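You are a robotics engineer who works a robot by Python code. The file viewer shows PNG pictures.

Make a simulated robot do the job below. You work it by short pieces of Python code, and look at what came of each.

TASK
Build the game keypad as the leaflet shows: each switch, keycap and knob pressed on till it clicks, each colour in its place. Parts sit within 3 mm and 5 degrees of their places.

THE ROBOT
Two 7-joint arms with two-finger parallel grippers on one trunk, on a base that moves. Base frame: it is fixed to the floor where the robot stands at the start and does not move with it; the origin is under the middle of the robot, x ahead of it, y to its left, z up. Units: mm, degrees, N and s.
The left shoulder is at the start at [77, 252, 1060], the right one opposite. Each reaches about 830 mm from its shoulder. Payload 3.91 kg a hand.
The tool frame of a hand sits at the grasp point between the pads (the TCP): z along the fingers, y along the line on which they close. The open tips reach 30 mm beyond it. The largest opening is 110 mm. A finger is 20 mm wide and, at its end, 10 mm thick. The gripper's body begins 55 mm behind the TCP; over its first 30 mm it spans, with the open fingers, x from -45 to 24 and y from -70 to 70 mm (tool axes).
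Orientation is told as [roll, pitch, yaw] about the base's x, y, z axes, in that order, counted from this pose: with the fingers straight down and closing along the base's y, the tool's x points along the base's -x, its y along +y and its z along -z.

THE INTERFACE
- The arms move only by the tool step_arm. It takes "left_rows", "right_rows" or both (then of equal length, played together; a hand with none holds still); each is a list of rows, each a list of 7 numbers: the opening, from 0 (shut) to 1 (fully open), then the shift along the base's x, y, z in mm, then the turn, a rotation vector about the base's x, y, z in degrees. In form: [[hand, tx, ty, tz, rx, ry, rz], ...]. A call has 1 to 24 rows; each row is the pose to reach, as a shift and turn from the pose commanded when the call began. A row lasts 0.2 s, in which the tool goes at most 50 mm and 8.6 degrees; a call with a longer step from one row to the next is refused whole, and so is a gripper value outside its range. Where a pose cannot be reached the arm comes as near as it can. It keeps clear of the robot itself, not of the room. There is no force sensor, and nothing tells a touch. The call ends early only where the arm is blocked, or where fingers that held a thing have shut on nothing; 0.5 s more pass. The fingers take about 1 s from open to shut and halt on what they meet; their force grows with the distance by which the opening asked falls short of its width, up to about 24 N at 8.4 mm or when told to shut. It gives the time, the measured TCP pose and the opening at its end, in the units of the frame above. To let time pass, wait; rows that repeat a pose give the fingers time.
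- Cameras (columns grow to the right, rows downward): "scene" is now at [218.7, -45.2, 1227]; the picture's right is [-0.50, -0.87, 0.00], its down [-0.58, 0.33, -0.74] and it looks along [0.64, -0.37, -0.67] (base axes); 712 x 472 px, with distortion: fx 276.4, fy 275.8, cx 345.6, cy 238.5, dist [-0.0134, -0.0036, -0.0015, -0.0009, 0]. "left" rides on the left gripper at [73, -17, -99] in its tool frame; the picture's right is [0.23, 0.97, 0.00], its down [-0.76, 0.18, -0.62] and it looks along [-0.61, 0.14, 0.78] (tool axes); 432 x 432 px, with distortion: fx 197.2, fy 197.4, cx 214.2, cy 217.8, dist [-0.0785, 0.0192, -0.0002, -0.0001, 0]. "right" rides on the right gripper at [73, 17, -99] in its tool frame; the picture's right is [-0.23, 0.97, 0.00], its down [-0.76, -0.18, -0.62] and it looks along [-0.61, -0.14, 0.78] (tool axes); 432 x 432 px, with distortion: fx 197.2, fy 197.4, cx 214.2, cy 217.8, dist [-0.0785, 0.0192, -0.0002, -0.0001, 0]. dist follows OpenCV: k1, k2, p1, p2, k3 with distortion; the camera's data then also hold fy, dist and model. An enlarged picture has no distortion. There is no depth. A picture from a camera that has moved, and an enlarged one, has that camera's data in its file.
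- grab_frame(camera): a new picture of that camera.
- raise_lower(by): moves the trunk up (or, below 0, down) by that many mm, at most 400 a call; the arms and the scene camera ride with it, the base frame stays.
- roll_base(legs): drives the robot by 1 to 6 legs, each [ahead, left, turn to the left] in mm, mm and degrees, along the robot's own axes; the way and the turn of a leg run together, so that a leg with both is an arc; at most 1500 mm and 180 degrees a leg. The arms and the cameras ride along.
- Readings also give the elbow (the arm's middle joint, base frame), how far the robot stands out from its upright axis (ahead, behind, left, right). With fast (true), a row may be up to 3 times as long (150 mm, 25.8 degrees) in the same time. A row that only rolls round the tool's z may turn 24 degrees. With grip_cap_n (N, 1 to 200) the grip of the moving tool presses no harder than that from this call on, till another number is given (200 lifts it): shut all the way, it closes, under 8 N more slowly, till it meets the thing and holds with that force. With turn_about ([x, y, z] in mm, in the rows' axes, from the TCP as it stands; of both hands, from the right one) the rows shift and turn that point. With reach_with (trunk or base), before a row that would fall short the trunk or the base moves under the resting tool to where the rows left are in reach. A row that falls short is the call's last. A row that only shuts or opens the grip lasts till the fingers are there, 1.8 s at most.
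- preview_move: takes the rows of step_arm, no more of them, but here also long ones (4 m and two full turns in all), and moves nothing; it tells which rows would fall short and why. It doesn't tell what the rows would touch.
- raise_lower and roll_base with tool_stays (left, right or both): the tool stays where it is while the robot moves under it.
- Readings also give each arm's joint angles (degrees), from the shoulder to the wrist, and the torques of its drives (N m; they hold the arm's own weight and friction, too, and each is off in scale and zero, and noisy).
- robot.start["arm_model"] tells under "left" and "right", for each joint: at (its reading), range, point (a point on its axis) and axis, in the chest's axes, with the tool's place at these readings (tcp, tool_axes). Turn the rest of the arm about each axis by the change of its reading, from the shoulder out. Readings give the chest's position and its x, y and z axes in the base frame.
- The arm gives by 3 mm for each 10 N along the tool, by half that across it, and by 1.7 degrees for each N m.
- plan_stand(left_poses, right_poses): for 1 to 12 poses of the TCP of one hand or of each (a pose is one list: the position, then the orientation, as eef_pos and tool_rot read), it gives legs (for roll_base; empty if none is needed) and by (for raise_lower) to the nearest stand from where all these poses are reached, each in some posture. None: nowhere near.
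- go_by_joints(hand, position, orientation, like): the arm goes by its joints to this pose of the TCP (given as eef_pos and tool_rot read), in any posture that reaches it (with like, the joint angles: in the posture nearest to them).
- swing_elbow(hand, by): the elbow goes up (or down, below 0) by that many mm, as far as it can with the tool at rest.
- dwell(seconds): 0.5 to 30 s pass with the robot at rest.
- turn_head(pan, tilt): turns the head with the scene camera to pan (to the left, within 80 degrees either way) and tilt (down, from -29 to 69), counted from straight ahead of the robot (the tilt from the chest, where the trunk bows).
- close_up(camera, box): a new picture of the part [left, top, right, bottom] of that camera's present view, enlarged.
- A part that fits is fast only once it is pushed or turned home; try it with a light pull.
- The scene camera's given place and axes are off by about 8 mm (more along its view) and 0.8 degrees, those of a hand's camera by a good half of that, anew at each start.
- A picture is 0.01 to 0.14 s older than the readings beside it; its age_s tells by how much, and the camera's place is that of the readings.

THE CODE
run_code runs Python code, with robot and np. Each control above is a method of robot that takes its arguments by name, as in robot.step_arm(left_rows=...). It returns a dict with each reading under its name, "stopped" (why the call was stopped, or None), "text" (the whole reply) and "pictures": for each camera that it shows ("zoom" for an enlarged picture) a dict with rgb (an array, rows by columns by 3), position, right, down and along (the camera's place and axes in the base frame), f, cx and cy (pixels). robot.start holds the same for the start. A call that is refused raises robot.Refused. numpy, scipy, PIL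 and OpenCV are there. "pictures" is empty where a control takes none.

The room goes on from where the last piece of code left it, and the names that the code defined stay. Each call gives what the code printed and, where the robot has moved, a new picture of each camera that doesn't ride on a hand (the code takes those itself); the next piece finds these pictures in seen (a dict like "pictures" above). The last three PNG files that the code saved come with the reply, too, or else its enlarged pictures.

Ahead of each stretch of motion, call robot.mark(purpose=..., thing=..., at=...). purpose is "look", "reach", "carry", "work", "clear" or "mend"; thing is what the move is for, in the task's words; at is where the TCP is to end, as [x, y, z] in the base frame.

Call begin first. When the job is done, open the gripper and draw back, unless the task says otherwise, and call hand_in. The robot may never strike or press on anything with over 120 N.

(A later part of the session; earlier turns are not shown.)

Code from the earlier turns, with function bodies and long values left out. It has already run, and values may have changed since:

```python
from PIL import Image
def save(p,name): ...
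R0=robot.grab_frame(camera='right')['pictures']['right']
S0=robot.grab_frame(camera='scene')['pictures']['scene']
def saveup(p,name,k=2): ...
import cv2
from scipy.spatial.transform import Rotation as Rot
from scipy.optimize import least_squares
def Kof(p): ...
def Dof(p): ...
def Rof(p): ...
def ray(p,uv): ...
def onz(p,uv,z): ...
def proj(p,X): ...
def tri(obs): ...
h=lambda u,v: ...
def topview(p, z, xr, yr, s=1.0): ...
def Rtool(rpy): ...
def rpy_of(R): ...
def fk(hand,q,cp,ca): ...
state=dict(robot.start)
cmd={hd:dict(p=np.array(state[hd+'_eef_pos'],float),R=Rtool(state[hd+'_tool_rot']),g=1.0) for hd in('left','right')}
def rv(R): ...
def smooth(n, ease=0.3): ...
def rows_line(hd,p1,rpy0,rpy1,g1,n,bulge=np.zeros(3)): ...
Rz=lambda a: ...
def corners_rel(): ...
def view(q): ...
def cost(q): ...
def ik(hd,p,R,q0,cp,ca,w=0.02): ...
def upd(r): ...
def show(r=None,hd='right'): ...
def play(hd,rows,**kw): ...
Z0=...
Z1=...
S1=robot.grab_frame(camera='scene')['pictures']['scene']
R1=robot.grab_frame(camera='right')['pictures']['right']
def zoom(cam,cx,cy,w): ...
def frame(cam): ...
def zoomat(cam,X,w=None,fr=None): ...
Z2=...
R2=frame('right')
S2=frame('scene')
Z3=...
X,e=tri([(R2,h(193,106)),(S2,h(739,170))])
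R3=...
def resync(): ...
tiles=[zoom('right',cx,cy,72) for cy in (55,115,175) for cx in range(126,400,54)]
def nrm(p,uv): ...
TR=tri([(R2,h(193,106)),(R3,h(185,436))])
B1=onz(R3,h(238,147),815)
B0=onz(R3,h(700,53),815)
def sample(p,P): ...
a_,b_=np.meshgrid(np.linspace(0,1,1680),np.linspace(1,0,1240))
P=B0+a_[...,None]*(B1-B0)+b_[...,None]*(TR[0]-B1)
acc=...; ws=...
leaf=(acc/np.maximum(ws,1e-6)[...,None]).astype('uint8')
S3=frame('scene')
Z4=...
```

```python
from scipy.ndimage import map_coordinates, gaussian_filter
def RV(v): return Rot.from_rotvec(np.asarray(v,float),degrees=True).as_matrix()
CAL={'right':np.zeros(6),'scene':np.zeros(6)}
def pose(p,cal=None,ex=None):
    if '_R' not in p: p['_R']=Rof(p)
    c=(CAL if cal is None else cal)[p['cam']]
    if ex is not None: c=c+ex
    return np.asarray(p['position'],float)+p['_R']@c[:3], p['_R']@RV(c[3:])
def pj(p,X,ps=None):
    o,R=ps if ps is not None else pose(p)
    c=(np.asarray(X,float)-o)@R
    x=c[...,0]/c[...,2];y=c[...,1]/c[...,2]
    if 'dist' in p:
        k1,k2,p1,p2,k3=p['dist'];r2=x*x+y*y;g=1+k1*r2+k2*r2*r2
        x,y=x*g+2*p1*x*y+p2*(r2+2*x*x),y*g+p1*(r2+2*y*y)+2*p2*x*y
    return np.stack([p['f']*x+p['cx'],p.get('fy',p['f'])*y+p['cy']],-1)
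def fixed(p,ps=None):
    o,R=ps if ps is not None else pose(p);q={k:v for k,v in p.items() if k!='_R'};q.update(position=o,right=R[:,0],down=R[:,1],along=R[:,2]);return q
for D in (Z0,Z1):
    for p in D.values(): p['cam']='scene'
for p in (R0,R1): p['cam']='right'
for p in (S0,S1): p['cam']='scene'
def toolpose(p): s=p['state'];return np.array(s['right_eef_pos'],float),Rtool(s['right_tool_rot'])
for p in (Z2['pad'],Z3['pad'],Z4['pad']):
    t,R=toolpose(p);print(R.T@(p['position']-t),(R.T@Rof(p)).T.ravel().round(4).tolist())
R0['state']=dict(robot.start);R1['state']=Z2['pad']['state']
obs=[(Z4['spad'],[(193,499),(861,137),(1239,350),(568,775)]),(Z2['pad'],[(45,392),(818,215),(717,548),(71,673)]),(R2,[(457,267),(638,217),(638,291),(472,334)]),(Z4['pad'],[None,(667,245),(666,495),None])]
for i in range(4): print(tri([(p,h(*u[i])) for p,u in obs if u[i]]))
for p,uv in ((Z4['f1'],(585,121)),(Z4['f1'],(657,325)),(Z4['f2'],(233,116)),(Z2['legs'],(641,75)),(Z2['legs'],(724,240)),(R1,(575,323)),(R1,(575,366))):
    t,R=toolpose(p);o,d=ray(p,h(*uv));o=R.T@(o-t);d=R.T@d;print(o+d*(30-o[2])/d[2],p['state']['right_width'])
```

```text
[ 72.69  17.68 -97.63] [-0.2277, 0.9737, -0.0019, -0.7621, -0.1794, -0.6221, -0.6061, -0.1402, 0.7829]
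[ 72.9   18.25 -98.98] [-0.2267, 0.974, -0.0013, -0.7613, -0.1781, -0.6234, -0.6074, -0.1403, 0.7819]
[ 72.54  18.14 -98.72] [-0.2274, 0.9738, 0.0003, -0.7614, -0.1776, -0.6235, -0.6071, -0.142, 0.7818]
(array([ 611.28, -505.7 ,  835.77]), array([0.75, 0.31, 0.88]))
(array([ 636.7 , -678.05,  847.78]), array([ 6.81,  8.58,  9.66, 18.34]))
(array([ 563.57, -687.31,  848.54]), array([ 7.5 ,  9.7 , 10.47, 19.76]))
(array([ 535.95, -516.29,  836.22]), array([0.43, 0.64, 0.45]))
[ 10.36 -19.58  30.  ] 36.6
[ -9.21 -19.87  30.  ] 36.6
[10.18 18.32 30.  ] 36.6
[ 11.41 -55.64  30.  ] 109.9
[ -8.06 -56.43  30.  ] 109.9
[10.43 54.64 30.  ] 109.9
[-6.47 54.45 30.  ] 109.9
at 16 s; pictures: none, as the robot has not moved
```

```python
obs[3]=(Z4['f2'],obs[3][1])
C4=np.array([tri([(p,h(*u[i])) for p,u in obs if u[i]])[0] for i in range(4)]);print(C4,np.linalg.norm(C4-np.roll(C4,1,0),axis=1))
def img(p,sig=0.7):
    if '_g' not in p: p['_g']=gaussian_filter(np.asarray(p['rgb'],float),(sig,sig,0))
    return p['_g']
def measure(p,segs,ps,r=4,step=5,thr=4,trim=3,mask=None,maxn=40):
    g=img(p);H,W=g.shape[:2];out=[];ts=np.arange(-r-1,r+1.01,.25)
    U=pj(p,np.asarray(segs),ps)
    for i,(a,b) in enumerate(U):
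        L=np.linalg.norm(b-a)
        if not np.isfinite(L) or L<2*trim+1: continue
        d=(b-a)/L;n=np.array([-d[1],d[0]])
        ss=np.linspace(trim,L-trim,int(min(400,max(2,L/step))));c=a+ss[:,None]*d
        ok=(c[:,0]>r+2)&(c[:,0]<W-r-3)&(c[:,1]>r+2)&(c[:,1]<H-r-3);c=c[ok]
        if mask is not None and len(c): c=c[mask[c[:,1].round().astype(int),c[:,0].round().astype(int)]==0]
        if not len(c): continue
        if len(c)>maxn: c=c[np.linspace(0,len(c)-1,maxn).astype(int)]
        Q=c[:,None,None,:]+ts[None,:,None,None]*n+np.array([-1.5,0,1.5])[None,None,:,None]*d
        pr=np.stack([map_coordinates(g[...,k],[Q[...,1],Q[...,0]],order=1,mode='nearest').mean(2) for k in range(3)],-1)
        gr=np.linalg.norm(pr[:,6:]-pr[:,:-6],axis=-1)/1.5;tt=ts[3:-3]
        for j in range(len(c)):
            k=gr[j].argmax()
            if k in(0,len(tt)-1) or gr[j,k]<thr: continue
            lo_,hi_=max(0,k-4),min(len(tt),k+5);w=np.maximum(gr[j,lo_:hi_]-.7*gr[j,k],0)
            out.append((i,*(c[j]+n*(tt[lo_:hi_]@w/w.sum())),gr[j,k]))
    return np.array(out).reshape(-1,4)
def eres(p,segs,ps,M):
    U=pj(p,np.asarray(segs),ps);i=M[:,0].astype(int);a=U[i,0];d=U[i,1]-a;d/=np.linalg.norm(d,axis=1)[:,None]
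    return (M[:,1]-a[:,0])*(-d[:,1])+(M[:,2]-a[:,1])*d[:,0]
def rect(x0,x1,y0,y1,z):
    P=[(x0,y0,z),(x1,y0,z),(x1,y1,z),(x0,y1,z)];return [(P[i],P[(i+1)%4]) for i in range(4)]
PITCH=19.05
def padsegs(d,socks=range(5),body=True):
    xf,xb,yb,s0,s1,sy,hs,pitch=d
    S=rect(s0,s1,-sy,sy,0.1)
    for k in socks:
        y=(2-k)*pitch;S+=rect(-hs,hs,y-hs,y+hs,0)
    if body: S+=rect(xb,xf,-yb,yb,0)
    return np.array(S,float)
def place(S,P): return np.asarray(S,float)@Rz(P[3]).T+P[:3]
def overlay(p,segs,ps=None,k=2,name=None,col=(0,255,255),im=None,crop=None,M=None):
    if im is None: im=cv2.resize(np.asarray(p['rgb']).astype('uint8'),None,fx=k,fy=k,interpolation=cv2.INTER_CUBIC)
    if len(segs):
      for a,b in (pj(p,np.asarray(segs),ps)+.5)*k-.5:
        if np.abs([a,b]).max()<1e5: cv2.line(im,tuple((a*16).round().astype(int).tolist()),tuple((b*16).round().astype(int).tolist()),col,1,cv2.LINE_AA,4)
    if M is not None:
        for m in M: cv2.circle(im,tuple((((m[1:3]+.5)*k-.5)*16).round().astype(int).tolist()),16,(255,255,0),-1,cv2.LINE_AA,4)
    if name: Image.fromarray(im).save(name)
    return im
yaw=np.degrees(np.arctan2(*(C4[0]-C4[1]+C4[3]-C4[2])[[1,0]]))-90;print(yaw)
cen=C4.mean(0)
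def loc(p,uv,z): return (onz(p,h(*uv),z)-cen)@Rz(yaw)
for uv in [(233,456),(285,445),(282,503),(231,513),(522,394),(578,382),(567,443),(513,453),(85,405),(85,431),(769,251),(762,279)]: print(loc(Z2['pad'],uv,cen[2]))
```

```text
[[ 611.28 -505.7   835.77]
 [ 637.27 -693.03  838.45]
 [ 562.1  -703.79  838.7 ]
 [ 535.95 -516.29  836.22]] [ 76.07 189.14  75.94 189.33]
7.919357442899965
[13.44 44.    0.  ]
[13.38 29.67  0.  ]
[-1.25 29.82  0.  ]
[-1.09 44.37  0.  ]
[ 13.37 -33.35   0.  ]
[ 13.35 -47.71  -0.  ]
[ -1.09 -48.15   0.  ]
[ -0.77 -33.73   0.  ]
[33.41 84.15  0.  ]
[27.35 84.66  0.  ]
[ 33.26 -88.44   0.  ]
[ 27.6  -88.73   0.  ]
at 16 s; pictures: none, as the robot has not moved
```

```python
PAD=np.r_[cen+Rz(yaw)@[6,0,0],yaw];DIM=np.array([32,-44,95,21,27,86,7.2,19.3])
pics=[Z0['pad'],Z1['pad'],Z2['spad'],Z4['spad'],Z2['pad'],Z2['sock'],Z3['pad']]
stn=[0,1,2,3,4,4,5]
def blobs(p):
    a=np.asarray(p['rgb']).astype(float);g=cv2.GaussianBlur(a,(0,0),1.0)
    m=((g[...,0]<42)&(g[...,1]<62)).astype('uint8');m=cv2.morphologyEx(m,cv2.MORPH_CLOSE,np.ones((2,2)))
    poly=pj(p,place([(18,60,0),(18,-60,0),(-18,-60,0),(-18,60,0)],PAD));mm=np.zeros_like(m);cv2.fillPoly(mm,[poly.astype('i4')],1)
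    cs,_=cv2.findContours(m*mm,cv2.RETR_EXTERNAL,cv2.CHAIN_APPROX_NONE);cs=sorted(cs,key=cv2.contourArea)[::-1][:5]
    out=[]
    for c in cs:
        mo=cv2.moments(cv2.convexHull(c));out.append((mo['m10']/mo['m00'],mo['m01']/mo['m00']))
    return np.array(out)
def fitpose(p,segs,ex0=None,rs=(8,4,2.5),sig=np.array([3,3,3,.5,.5,.5]),mask=None):
    ex=np.zeros(6) if ex0 is None else ex0.copy()
    for r in rs:
        M=measure(p,segs,pose(p,ex=ex),r,mask=mask)
        s=least_squares(lambda e:np.r_[eres(p,segs,pose(p,ex=e),M),e/sig],ex,loss='soft_l1',f_scale=.5);ex=s.x
    return ex,M,eres(p,segs,pose(p,ex=ex),M)
Ms=[]
for p in pics:
    d=blobs(p).mean(0)-pj(p,place([(0,(2-k)*DIM[7],0) for k in range(5)],PAD)).mean(0)
    z=((PAD[:3]-pose(p)[0])@pose(p)[1])[2];ex0=np.r_[-d*z/p['f'],0,0,0,0]
    ex,M,e=fitpose(p,place(padsegs(DIM),PAD),ex0,rs=(5,4,3));Ms.append(M);print(p['cam'],d,ex,len(M),np.median(np.abs(e)))
def ba(x):
    cal={'right':x[:6],'scene':x[6:12]};P=x[12:16];D=x[16:24];E=x[24:].reshape(-1,6);S=place(padsegs(D),P)
    r=[eres(p,S,pose(p,cal,E[s]),M)/.8 for p,M,s in zip(pics,Ms,stn)]
    r=np.concatenate(r);r=np.sign(r)*np.sqrt(2*.25*(np.sqrt(1+r*r/.25)-1))
    return np.r_[r,x[:6]/[3,3,4,.3,.3,.3],x[6:12]/[5,5,8,.5,.5,.5],(E/[.5,.5,.5,.08,.08,.08]).ravel()]
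s=least_squares(ba,np.r_[np.zeros(12),PAD,DIM,np.zeros(36)]);x=s.x;sd=np.sqrt(np.diag(np.linalg.inv(s.jac.T@s.jac)))
for a,b in((0,6),(6,12),(12,16),(16,24)):print(x[a:b],sd[a:b])
print(x[24:].reshape(-1,6))
cal={'right':x[:6],'scene':x[6:12]};E=x[24:].reshape(-1,6)
overlay(pics[3],place(padsegs(x[16:24]),x[12:16]),pose(pics[3],cal,E[3]),name='a.png');overlay(pics[5],place(padsegs(x[16:24]),x[12:16]),pose(pics[5],cal,E[4]),name='b.png');
```

```text
scene [-4.06  2.94] [-1.25  1.58  6.5   0.27  0.39  0.08] 332 0.24225951577130012
scene [-4.02  2.82] [-1.37  1.66  6.41  0.28  0.4   0.09] 332 0.23969523256266356
scene [-3.96  2.71] [-1.36  1.69  6.65  0.28  0.4   0.09] 332 0.24243342604628992
scene [-2.43  2.43] [-0.66  1.93  6.33  0.3   0.4   0.12] 378 0.23805816521990586
right [ 4.51 -0.77] [ 1.02 -1.11  4.02  0.14 -0.13 -0.05] 333 0.1315871658222274
right [ 8.31 -1.6 ] [-3.22  3.39  7.09  1.18  0.46  0.26] 387 0.24838367538789896
right [0.62 1.48] [ 1.25 -2.91  5.   -0.    0.06  0.08] 290 0.17161648896587423
[ 0.12  0.7   0.42  0.38  0.38 -0.12] [2.6  2.63 3.06 0.15 0.13 0.16]
[-1.25 -0.21  4.72  0.36  0.38 -0.16] [2.75 3.08 3.07 0.06 0.14 0.13]
[ 595.23 -605.77  840.46    8.23] [2.98 2.85 3.22 0.18]
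[ 32.06 -44.08  95.85  21.11  27.22  85.73   7.25  19.2 ] [0.13 0.17 0.37 0.08 0.11 0.35 0.03 0.07]
[[-0.02 -0.01  0.03  0.   -0.    0.  ]
 [-0.07  0.05 -0.02  0.   -0.    0.01]
 [-0.06  0.02  0.03  0.   -0.    0.01]
 [ 0.14 -0.06 -0.02  0.    0.02 -0.02]
 [-0.1   0.    0.02  0.02 -0.01 -0.01]
 [ 0.1   0.02 -0.02  0.01  0.04  0.  ]]
at 16 s; pictures: a.png, b.png
```

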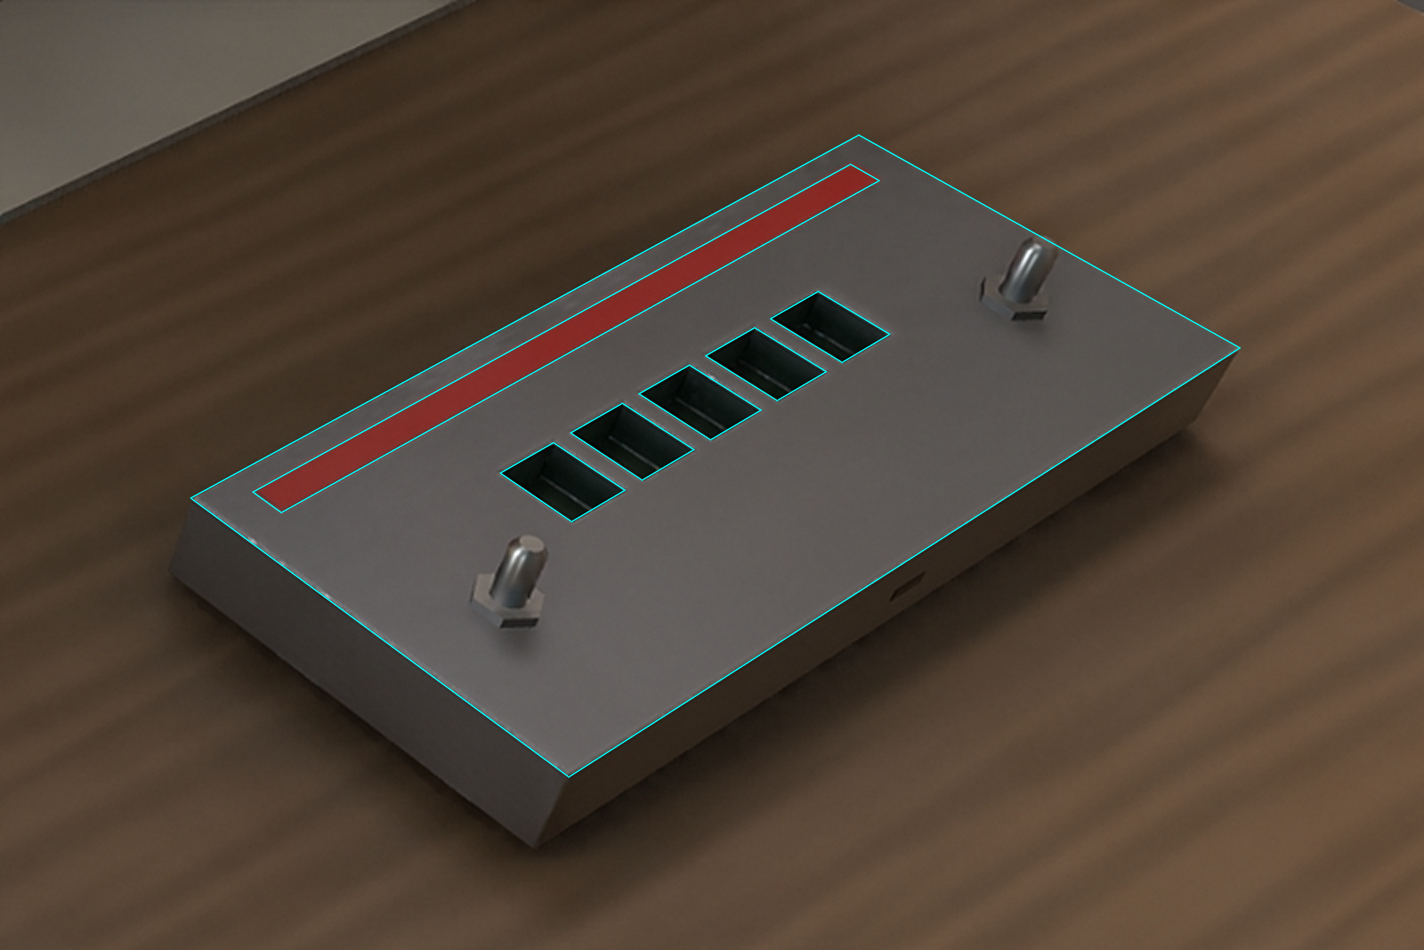

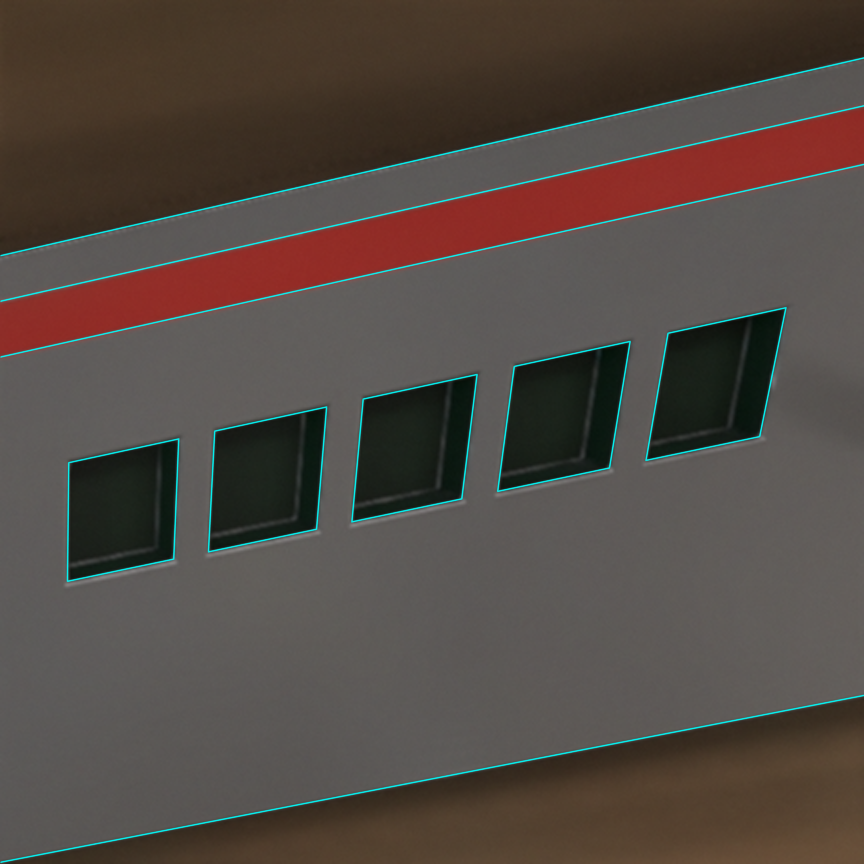

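```python
x_ba=x.copy()
mounts=[(toolpose(p)[1].T@Rof(p)) for p in (R0,Z2['pad'],Z3['pad'],Z4['pad'])]
camR=Rot.from_matrix(np.array(mounts)).mean().as_matrix();camT=np.array([72.8,17.4,-98.6]);print(camR.T.round(4).tolist())
FP=[(Z4['f1'],(585,121),1,-1),(Z4['f1'],(657,325),-1,-1),(Z4['f2'],(233,116),1,1),(Z2['legs'],(641,75),1,-1),(Z2['legs'],(724,240),-1,-1),(Z2['pad'],(272,745),1,1)]
def mount(c=None):
    c=CAL['right'] if c is None else c
    return camT+camR@c[:3],camR@RV(c[3:])
def fres(c,a,b):
    return np.concatenate([(pj(p,[sx*a,sy*(p['state']['right_width']/2+b),30],mount(c))-h(*uv))*150/p['f'] for p,uv,sx,sy in FP])
def ba2(y): return np.r_[ba(y[2:]),fres(y[2:8],y[0],y[1])/.15,(y[1]-.4)/.4]
s=least_squares(ba2,np.r_[10,.4,x_ba]);y=s.x;x=y[2:];sd=np.sqrt(np.diag(np.linalg.inv(s.jac.T@s.jac)))[2:]
print(y[:2],fres(y[2:8],y[0],y[1]))
for a,b in((0,6),(6,12),(12,16),(16,24)):print(x[a:b],sd[a:b])
CAL={'right':x[:6].copy(),'scene':x[6:12].copy()};PAD=x[12:16].copy();DIM=x[16:24].copy();y_ba=y.copy()
def fingersegs(w,b=0.5,top=-20):
    S=[]
    for s_ in(-1,1):
        yi=s_*(w/2+b);S+=[((10,yi,30),(-10,yi,30)),((10,yi,30),(10,yi,top)),((-10,yi,30),(-10,yi,top)),((10,yi,30),(10,yi+s_*4,30)),((-10,yi,30),(-10,yi+s_*4,30))]
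    return np.array(S,float)
for p,n in((Z2['sf'],'a.png'),(Z4['sf'],'b.png')):
    t,R=toolpose(p);overlay(p,fingersegs(p['state']['right_width'])@R.T+t,name=n)
overlay(Z4['f1'],fingersegs(36.6),mount(),name='c.png');
```

```text
[[-0.2266, 0.974, -0.0007], [-0.7618, -0.1777, -0.623], [-0.6069, -0.1406, 0.7822]]
[9.68 0.6 ] [-0.05 -0.    0.1  -0.06 -0.03 -0.17 -0.28  0.1   0.25 -0.11  0.03  0.23]
[0.58 1.6  0.98 0.44 0.31 0.02] [0.29 0.39 0.46 0.15 0.1  0.08]
[-1.86 -0.25  4.79  0.36  0.5  -0.07] [1.19 1.53 1.81 0.06 0.09 0.08]
[ 594.11 -606.11  840.6     8.09] [0.81 0.72 1.39 0.1 ]
[ 32.05 -44.06  95.85  21.1   27.21  85.74   7.25  19.2 ] [0.12 0.16 0.34 0.08 0.1  0.34 0.03 0.07]
at 16 s; pictures: a.png, b.png, c.png
```

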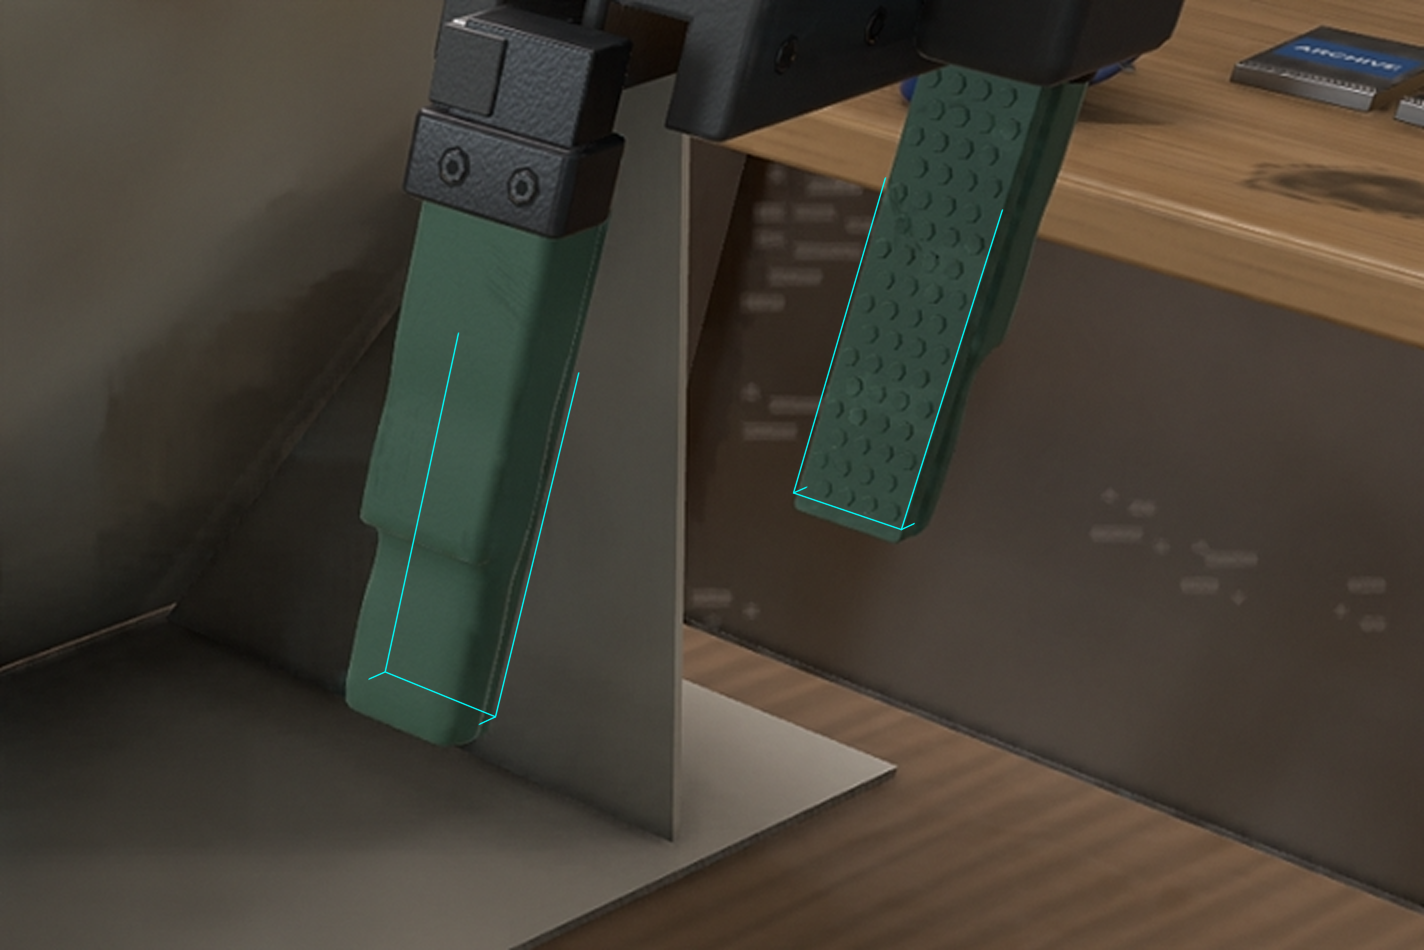

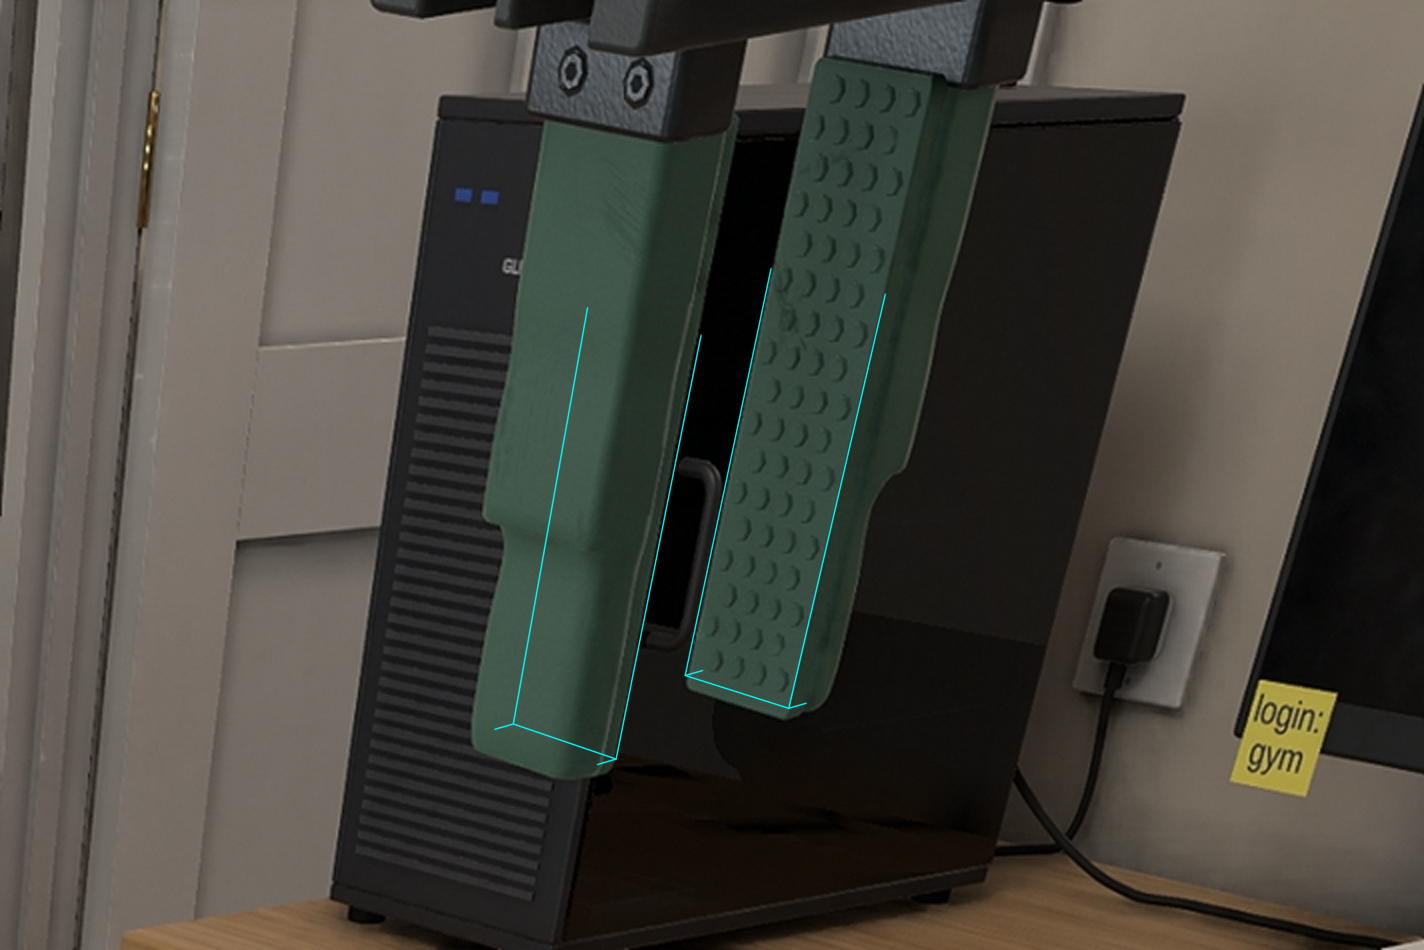

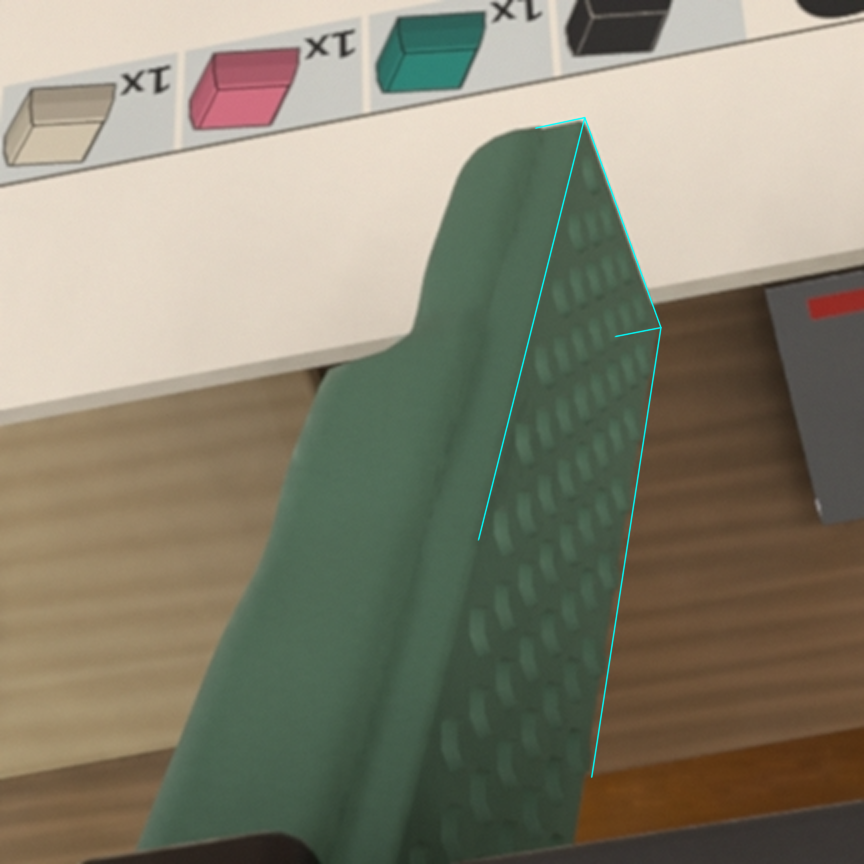

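```python
SP=[(Z2['sf'],(796,505),1,1),(Z2['sf'],(900,543),-1,1),(Z4['sf'],(687,684),1,1),(Z4['sf'],(787,719),-1,1)]
def sres(c,a,b):
    out=[]
    for p,uv,sx,sy in SP:
        t,R=toolpose(p);out.append((pj(p,t+R@[sx*a,sy*(p['state']['right_width']/2+b),30],pose(p,{'scene':c}))-h(*uv))*560/p['f'])
    return np.concatenate(out)
def ba3(y): return np.r_[ba2(y),sres(y[8:14],y[0],y[1])/.8]
s=least_squares(ba3,y_ba);y=s.x;x=y[2:];sd=np.sqrt(np.diag(np.linalg.inv(s.jac.T@s.jac)))[2:]
print(y[:2],sres(y[8:14],y[0],y[1]))
for a,b in((0,6),(6,12),(12,16),(16,24)):print(x[a:b],sd[a:b])
CAL={'right':x[:6].copy(),'scene':x[6:12].copy()};PAD=x[12:16].copy();DIM=x[16:24].copy();y_ba=y.copy()
PX=dict(blue=((218,294),(15,267)),red=((255,281),(72,256)),purple=((283,265),(115,227)),green=((311,253),(168,206)),yellow=((338,242),(226,185)),white=((283,243),(100,141)),orange=((192,371),(49,376)),pink=((337,302),(221,329)),black=((346,326),(232,368)),teal=((338,358),(220,402)),k1=((312,322),(183,355)),k2=((281,362),(152,394)))
POS={}
for n,(a,b) in PX.items():
    POS[n],e=tri([(fixed(S3),a),(fixed(R2),h(*b))]);print(n,POS[n],e)
print('table z',tri([(fixed(S2),h(1118,377)),(fixed(R2),h(763,323))]),'mat z',tri([(fixed(S2),h(863,510)),(fixed(R1),h(347,364))]),'strip',tri([(fixed(S2),h(698,408)),(fixed(R2),h(268,193))]))
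def crop(p,X,r,k,ps=None):
    u,v=pj(p,X,ps);l=int(round(u-r));t=int(round(v-r));q={a:b for a,b in p.items() if a!='_g'}
    big=cv2.copyMakeBorder(np.asarray(p['rgb']).astype('uint8'),600,600,600,600,cv2.BORDER_CONSTANT)
    q['rgb']=big[600+t:600+t+2*r,600+l:600+l+2*r].copy();q['cx']=p['cx']-l;q['cy']=p['cy']-t;return q
ims=[overlay(crop(Z4['ssw2'],POS[n],45,5),[],k=6) for n in('purple','green')]+[overlay(crop(Z4['ssw1'],POS[n],45,5),[],k=6) for n in('red','blue')]
Image.fromarray(np.vstack([np.hstack(ims[:2]),np.hstack(ims[2:])])).save('a.png')
```

```text
[9.71 0.67] [-0.12 -0.24  0.02 -0.6  -0.03  0.22  0.09 -0.27]
[0.47 1.69 0.67 0.45 0.35 0.02] [0.28 0.35 0.41 0.13 0.1  0.08]
[-1.35 -2.29  5.8   0.37  0.5  -0.09] [1.08 1.02 1.46 0.06 0.09 0.08]
[ 594.62 -605.8   842.41    8.1 ] [0.58 0.65 0.96 0.1 ]
[ 31.94 -43.91  95.54  21.03  27.11  85.46   7.23  19.14] [0.1  0.13 0.28 0.07 0.08 0.29 0.02 0.06]
blue [681.35 -68.32 843.33] [0.4 0.4]
red [ 682.07 -131.21  844.58] [0.17 0.17]
purple [ 699.35 -186.36  843.98] [0.29 0.29]
green [ 707.94 -244.51  843.74] [0.24 0.24]
yellow [ 715.46 -304.91  843.85] [0.27 0.27]
white [ 766.   -204.01  837.01] [0.44 0.44]
orange [565.39 -20.01 836.44] [0.37 0.37]
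pink [ 585.74 -246.03  837.89] [0.28 0.28]
black [ 539.49 -240.66  837.34] [0.01 0.01]
teal [ 498.96 -208.89  836.42] [0.19 0.19]
k1 [ 565.24 -194.46  842.36] [0. 0.]
k2 [ 524.74 -134.35  840.88] [0.31 0.31]
table z (array([ 499.34, -893.11,  823.92]), array([2.19, 2.19])) mat z (array([ 476.42, -397.1 ,  829.96]), array([1.6, 1.6])) strip (array([ 704.55, -337.5 ,  836.97]), array([1.36, 1.36]))
at 16 s; pictures: a.png
```

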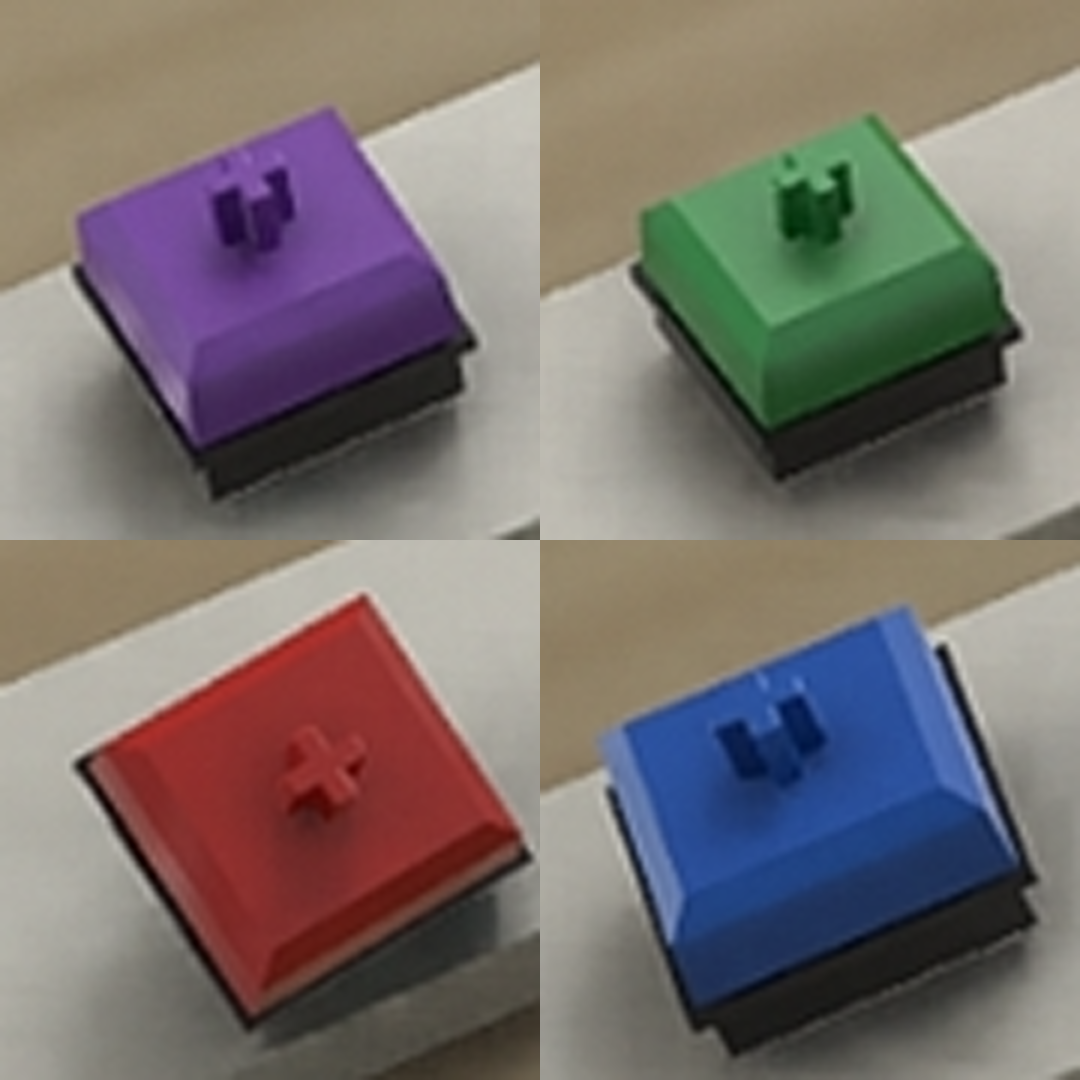

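```python
def blend(pts,rad=60):
    pts=[np.array(p,float) for p in pts];out=[pts[0]]
    for i in range(1,len(pts)-1):
        a,b,c=pts[i-1],pts[i],pts[i+1];la=np.linalg.norm(a-b);lc=np.linalg.norm(c-b)
        ra=min(rad,la*(.5 if i>1 else .7));rc=min(rad,lc*(.5 if i<len(pts)-2 else .7))
        A=b+(a-b)/la*ra;C=b+(c-b)/lc*rc
        out+=[(1-t)**2*A+2*t*(1-t)*b+t*t*C for t in np.linspace(0,1,12)]
    out.append(pts[-1]);out=np.array(out);s=np.r_[0,np.cumsum(np.linalg.norm(np.diff(out,axis=0),axis=1))]
    return out,s
def plan(p1,R1=None,w=None,via=(),rad=60,vmax=45,v0=10,v1=8,acc=12,turn=(0,0),grip=(0,0),hd='right',rvec=None):
    # turn/grip: path length (mm) kept free of turning / of grip change at the start and at the end
    c=cmd[hd];P,s=blend([c['p'],*via,p1],rad);L=max(s[-1],1e-6)
    rvv=(rv(R1@c['R'].T) if R1 is not None else np.zeros(3)) if rvec is None else np.array(rvec,float);ang=np.linalg.norm(rvv)
    g1=c['g'] if w is None else w/110
    ss=np.linspace(0,L,600);fr=lambda x,a:np.clip((x-a[0])/max(L-a[0]-a[1],1e-9),0,1)
    v=np.minimum(vmax,np.minimum(np.sqrt(v0**2*.3+2*acc*ss),np.sqrt(v1**2*.3+2*acc*(L-ss))))
    if ang>1e-6:
        inn=(ss>=turn[0])&(ss<=L-turn[1]);v=np.where(inn,np.minimum(v,8.2*(L-turn[0]-turn[1])/ang),v)
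    T=np.r_[0,np.cumsum(np.diff(ss)/((v[1:]+v[:-1])/2))];n=max(1,int(np.ceil(T[-1])))
    sk=np.interp(np.linspace(0,T[-1],n+1)[1:],T,ss);rows=[]
    for x_ in sk:
        p=np.array([np.interp(x_,s,P[:,k]) for k in range(3)])
        rows.append([float(a) for a in (c['g']+(g1-c['g'])*fr(x_,grip),*(p-c['p']),*(rvv*fr(x_,turn)))])
    return rows
rr=plan([699.3,-186.4,897],Rtool([0,0,-172]),32,via=[[715,-240,1150],[699.3,-186.4,1000]],rad=80)
print(len(rr));print(np.array(rr)[:,1:4]+cmd['right']['p']);print(robot.preview_move(right_rows=rr)['text'])
```

```text
15
[[ 767.94 -507.68 1161.05]
 [ 763.54 -485.45 1160.13]
 [ 756.91 -451.91 1158.75]
 [ 748.5  -409.39 1156.99]
 [ 739.95 -366.14 1155.21]
 [ 731.39 -322.89 1153.42]
 [ 722.8  -280.35 1146.39]
 [ 714.81 -243.62 1123.97]
 [ 708.69 -218.69 1088.42]
 [ 704.49 -204.12 1047.02]
 [ 701.47 -193.79 1004.25]
 [ 699.74 -187.92  961.76]
 [ 699.3  -186.41  928.67]
 [ 699.3  -186.4   907.07]
 [ 699.3  -186.4   897.  ]]
every row is in reach
at 16 s; pictures: scene
```

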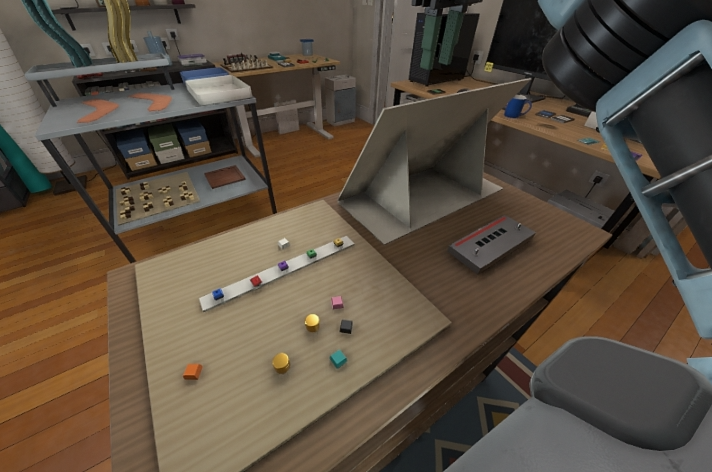

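```python
robot.mark(purpose='reach',thing='purple switch',at=[699,-186,872])
r=play('right',rr);show()
def zat(cam,X,w=None):
    fr=frame(cam);u,v=pj(fr,X);return zoom(cam,u,v,w or (118 if cam=='scene' else 72))
R5=frame('right');S5=frame('scene')
Z5={n:zat('right',POS[n]) for n in('purple','red','green','blue','yellow','white')}
Z5s={n:zat('scene',POS[n]+[0,0,8]) for n in('purple','blue','yellow')}
saveup(R5,'a.png')
t,R=toolpose(R5)
overlay(Z5['purple'],fingersegs(state['right_width']),mount(),name='b.png')
overlay(Z5s['purple'],fingersegs(state['right_width'])@R.T+t,name='c.png');
```

```text
t 19.1 stop None | pos [698.5, -187.0, 897.6] rot [-0.2, 0.1, -171.8] w 32.9 
   q [129.2, 24.7, -95.6, 81.8, -83.5, 88.1, 53.4] tq [22.6, -0.11, 8.56, -0.18, -0.17, -0.19, 0.08] 
   cmd [ 699.3 -186.4  897. ] [   0.    0. -172.] chest [166.6, -107.9, 1070.2] base [107.0, -114.1, 5.0]
at 19 s; pictures: scene, a.png, b.png, c.png
```

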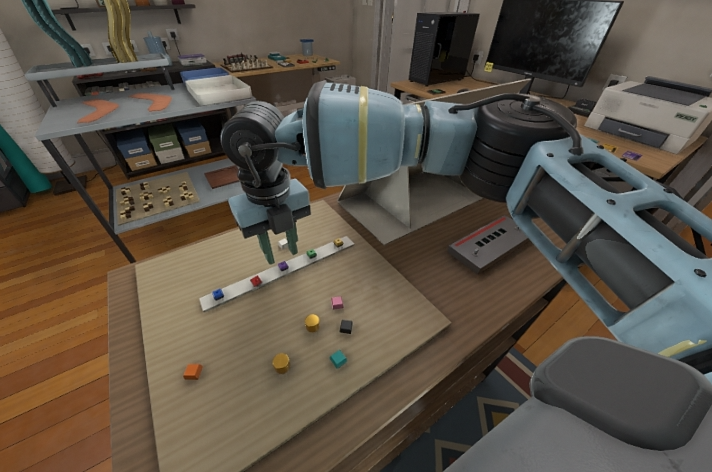

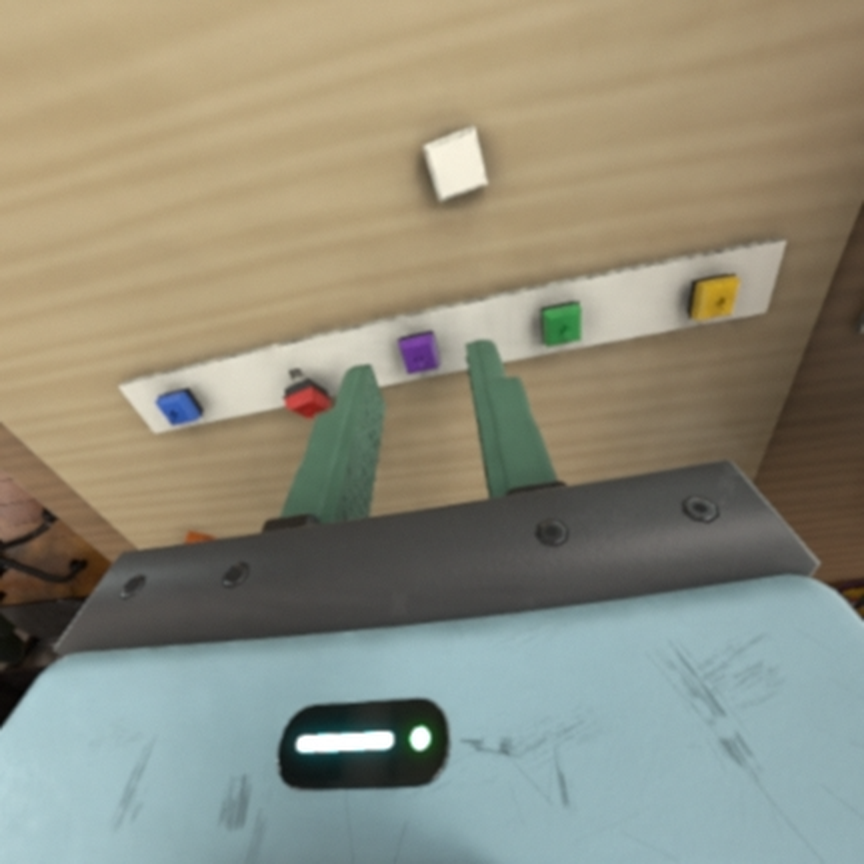

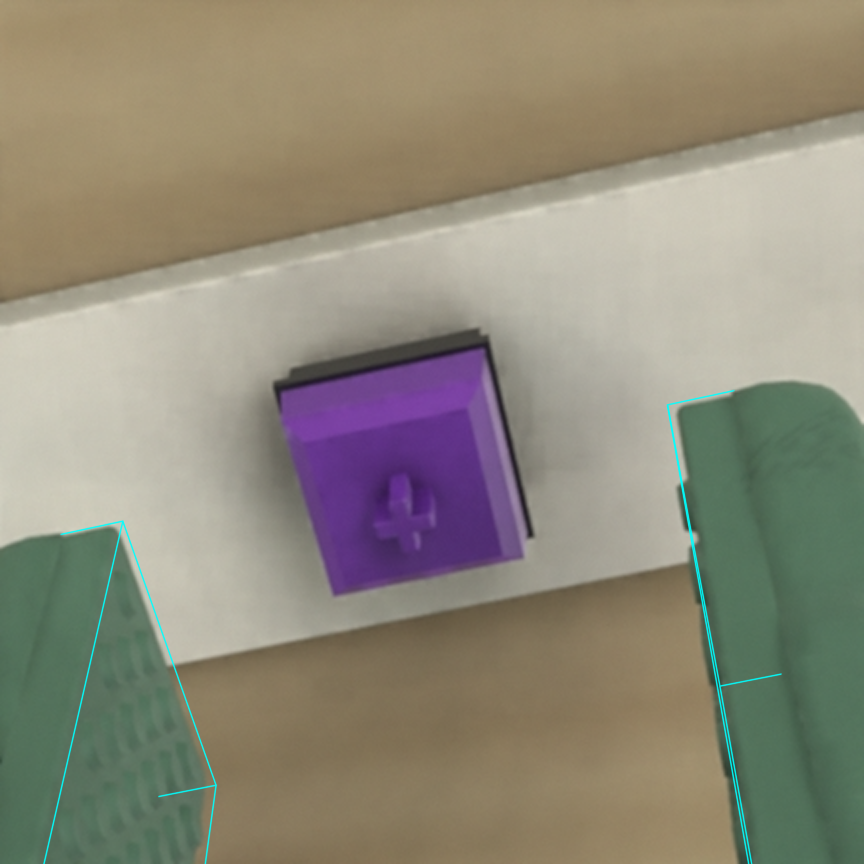

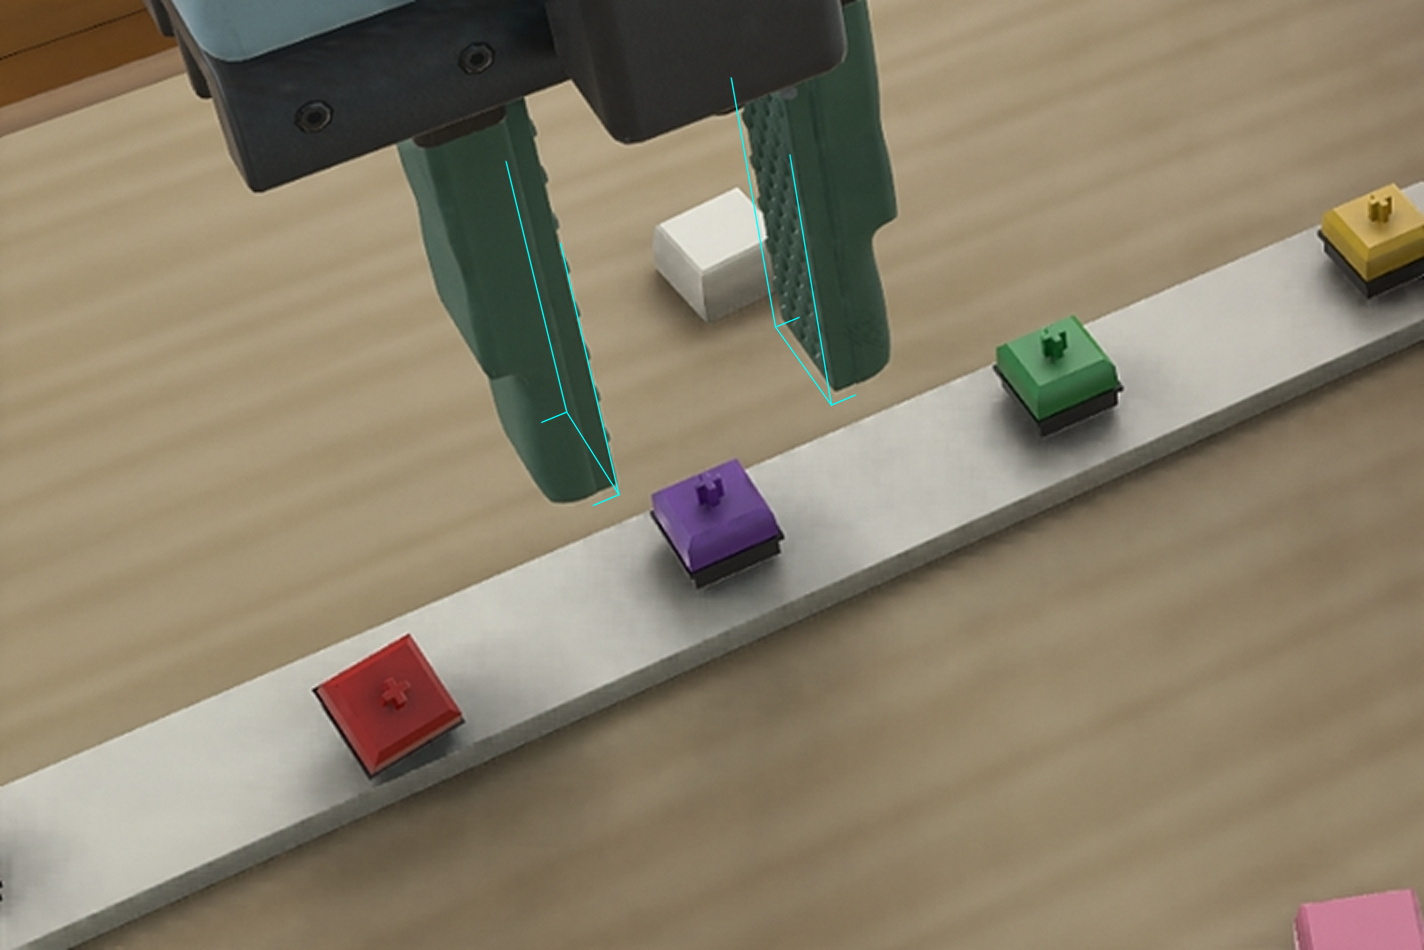

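```python
ims=[overlay(crop(Z5[n],POS[n],90,5),[],k=3) for n in('green','yellow','red','blue')]
Image.fromarray(np.vstack([np.hstack(ims[:2]),np.hstack(ims[2:])])).save('a.png')
cs={n:crop(Z5s['yellow' if n!='purple' else 'purple'],POS[n],45,5) for n in('green','yellow','purple')}
ims=[overlay(cs[n],[],k=6) for n in('green','yellow','purple')]
Image.fromarray(np.hstack(ims)).save('b.png')
```

```text
at 19 s; pictures: a.png, b.png
```

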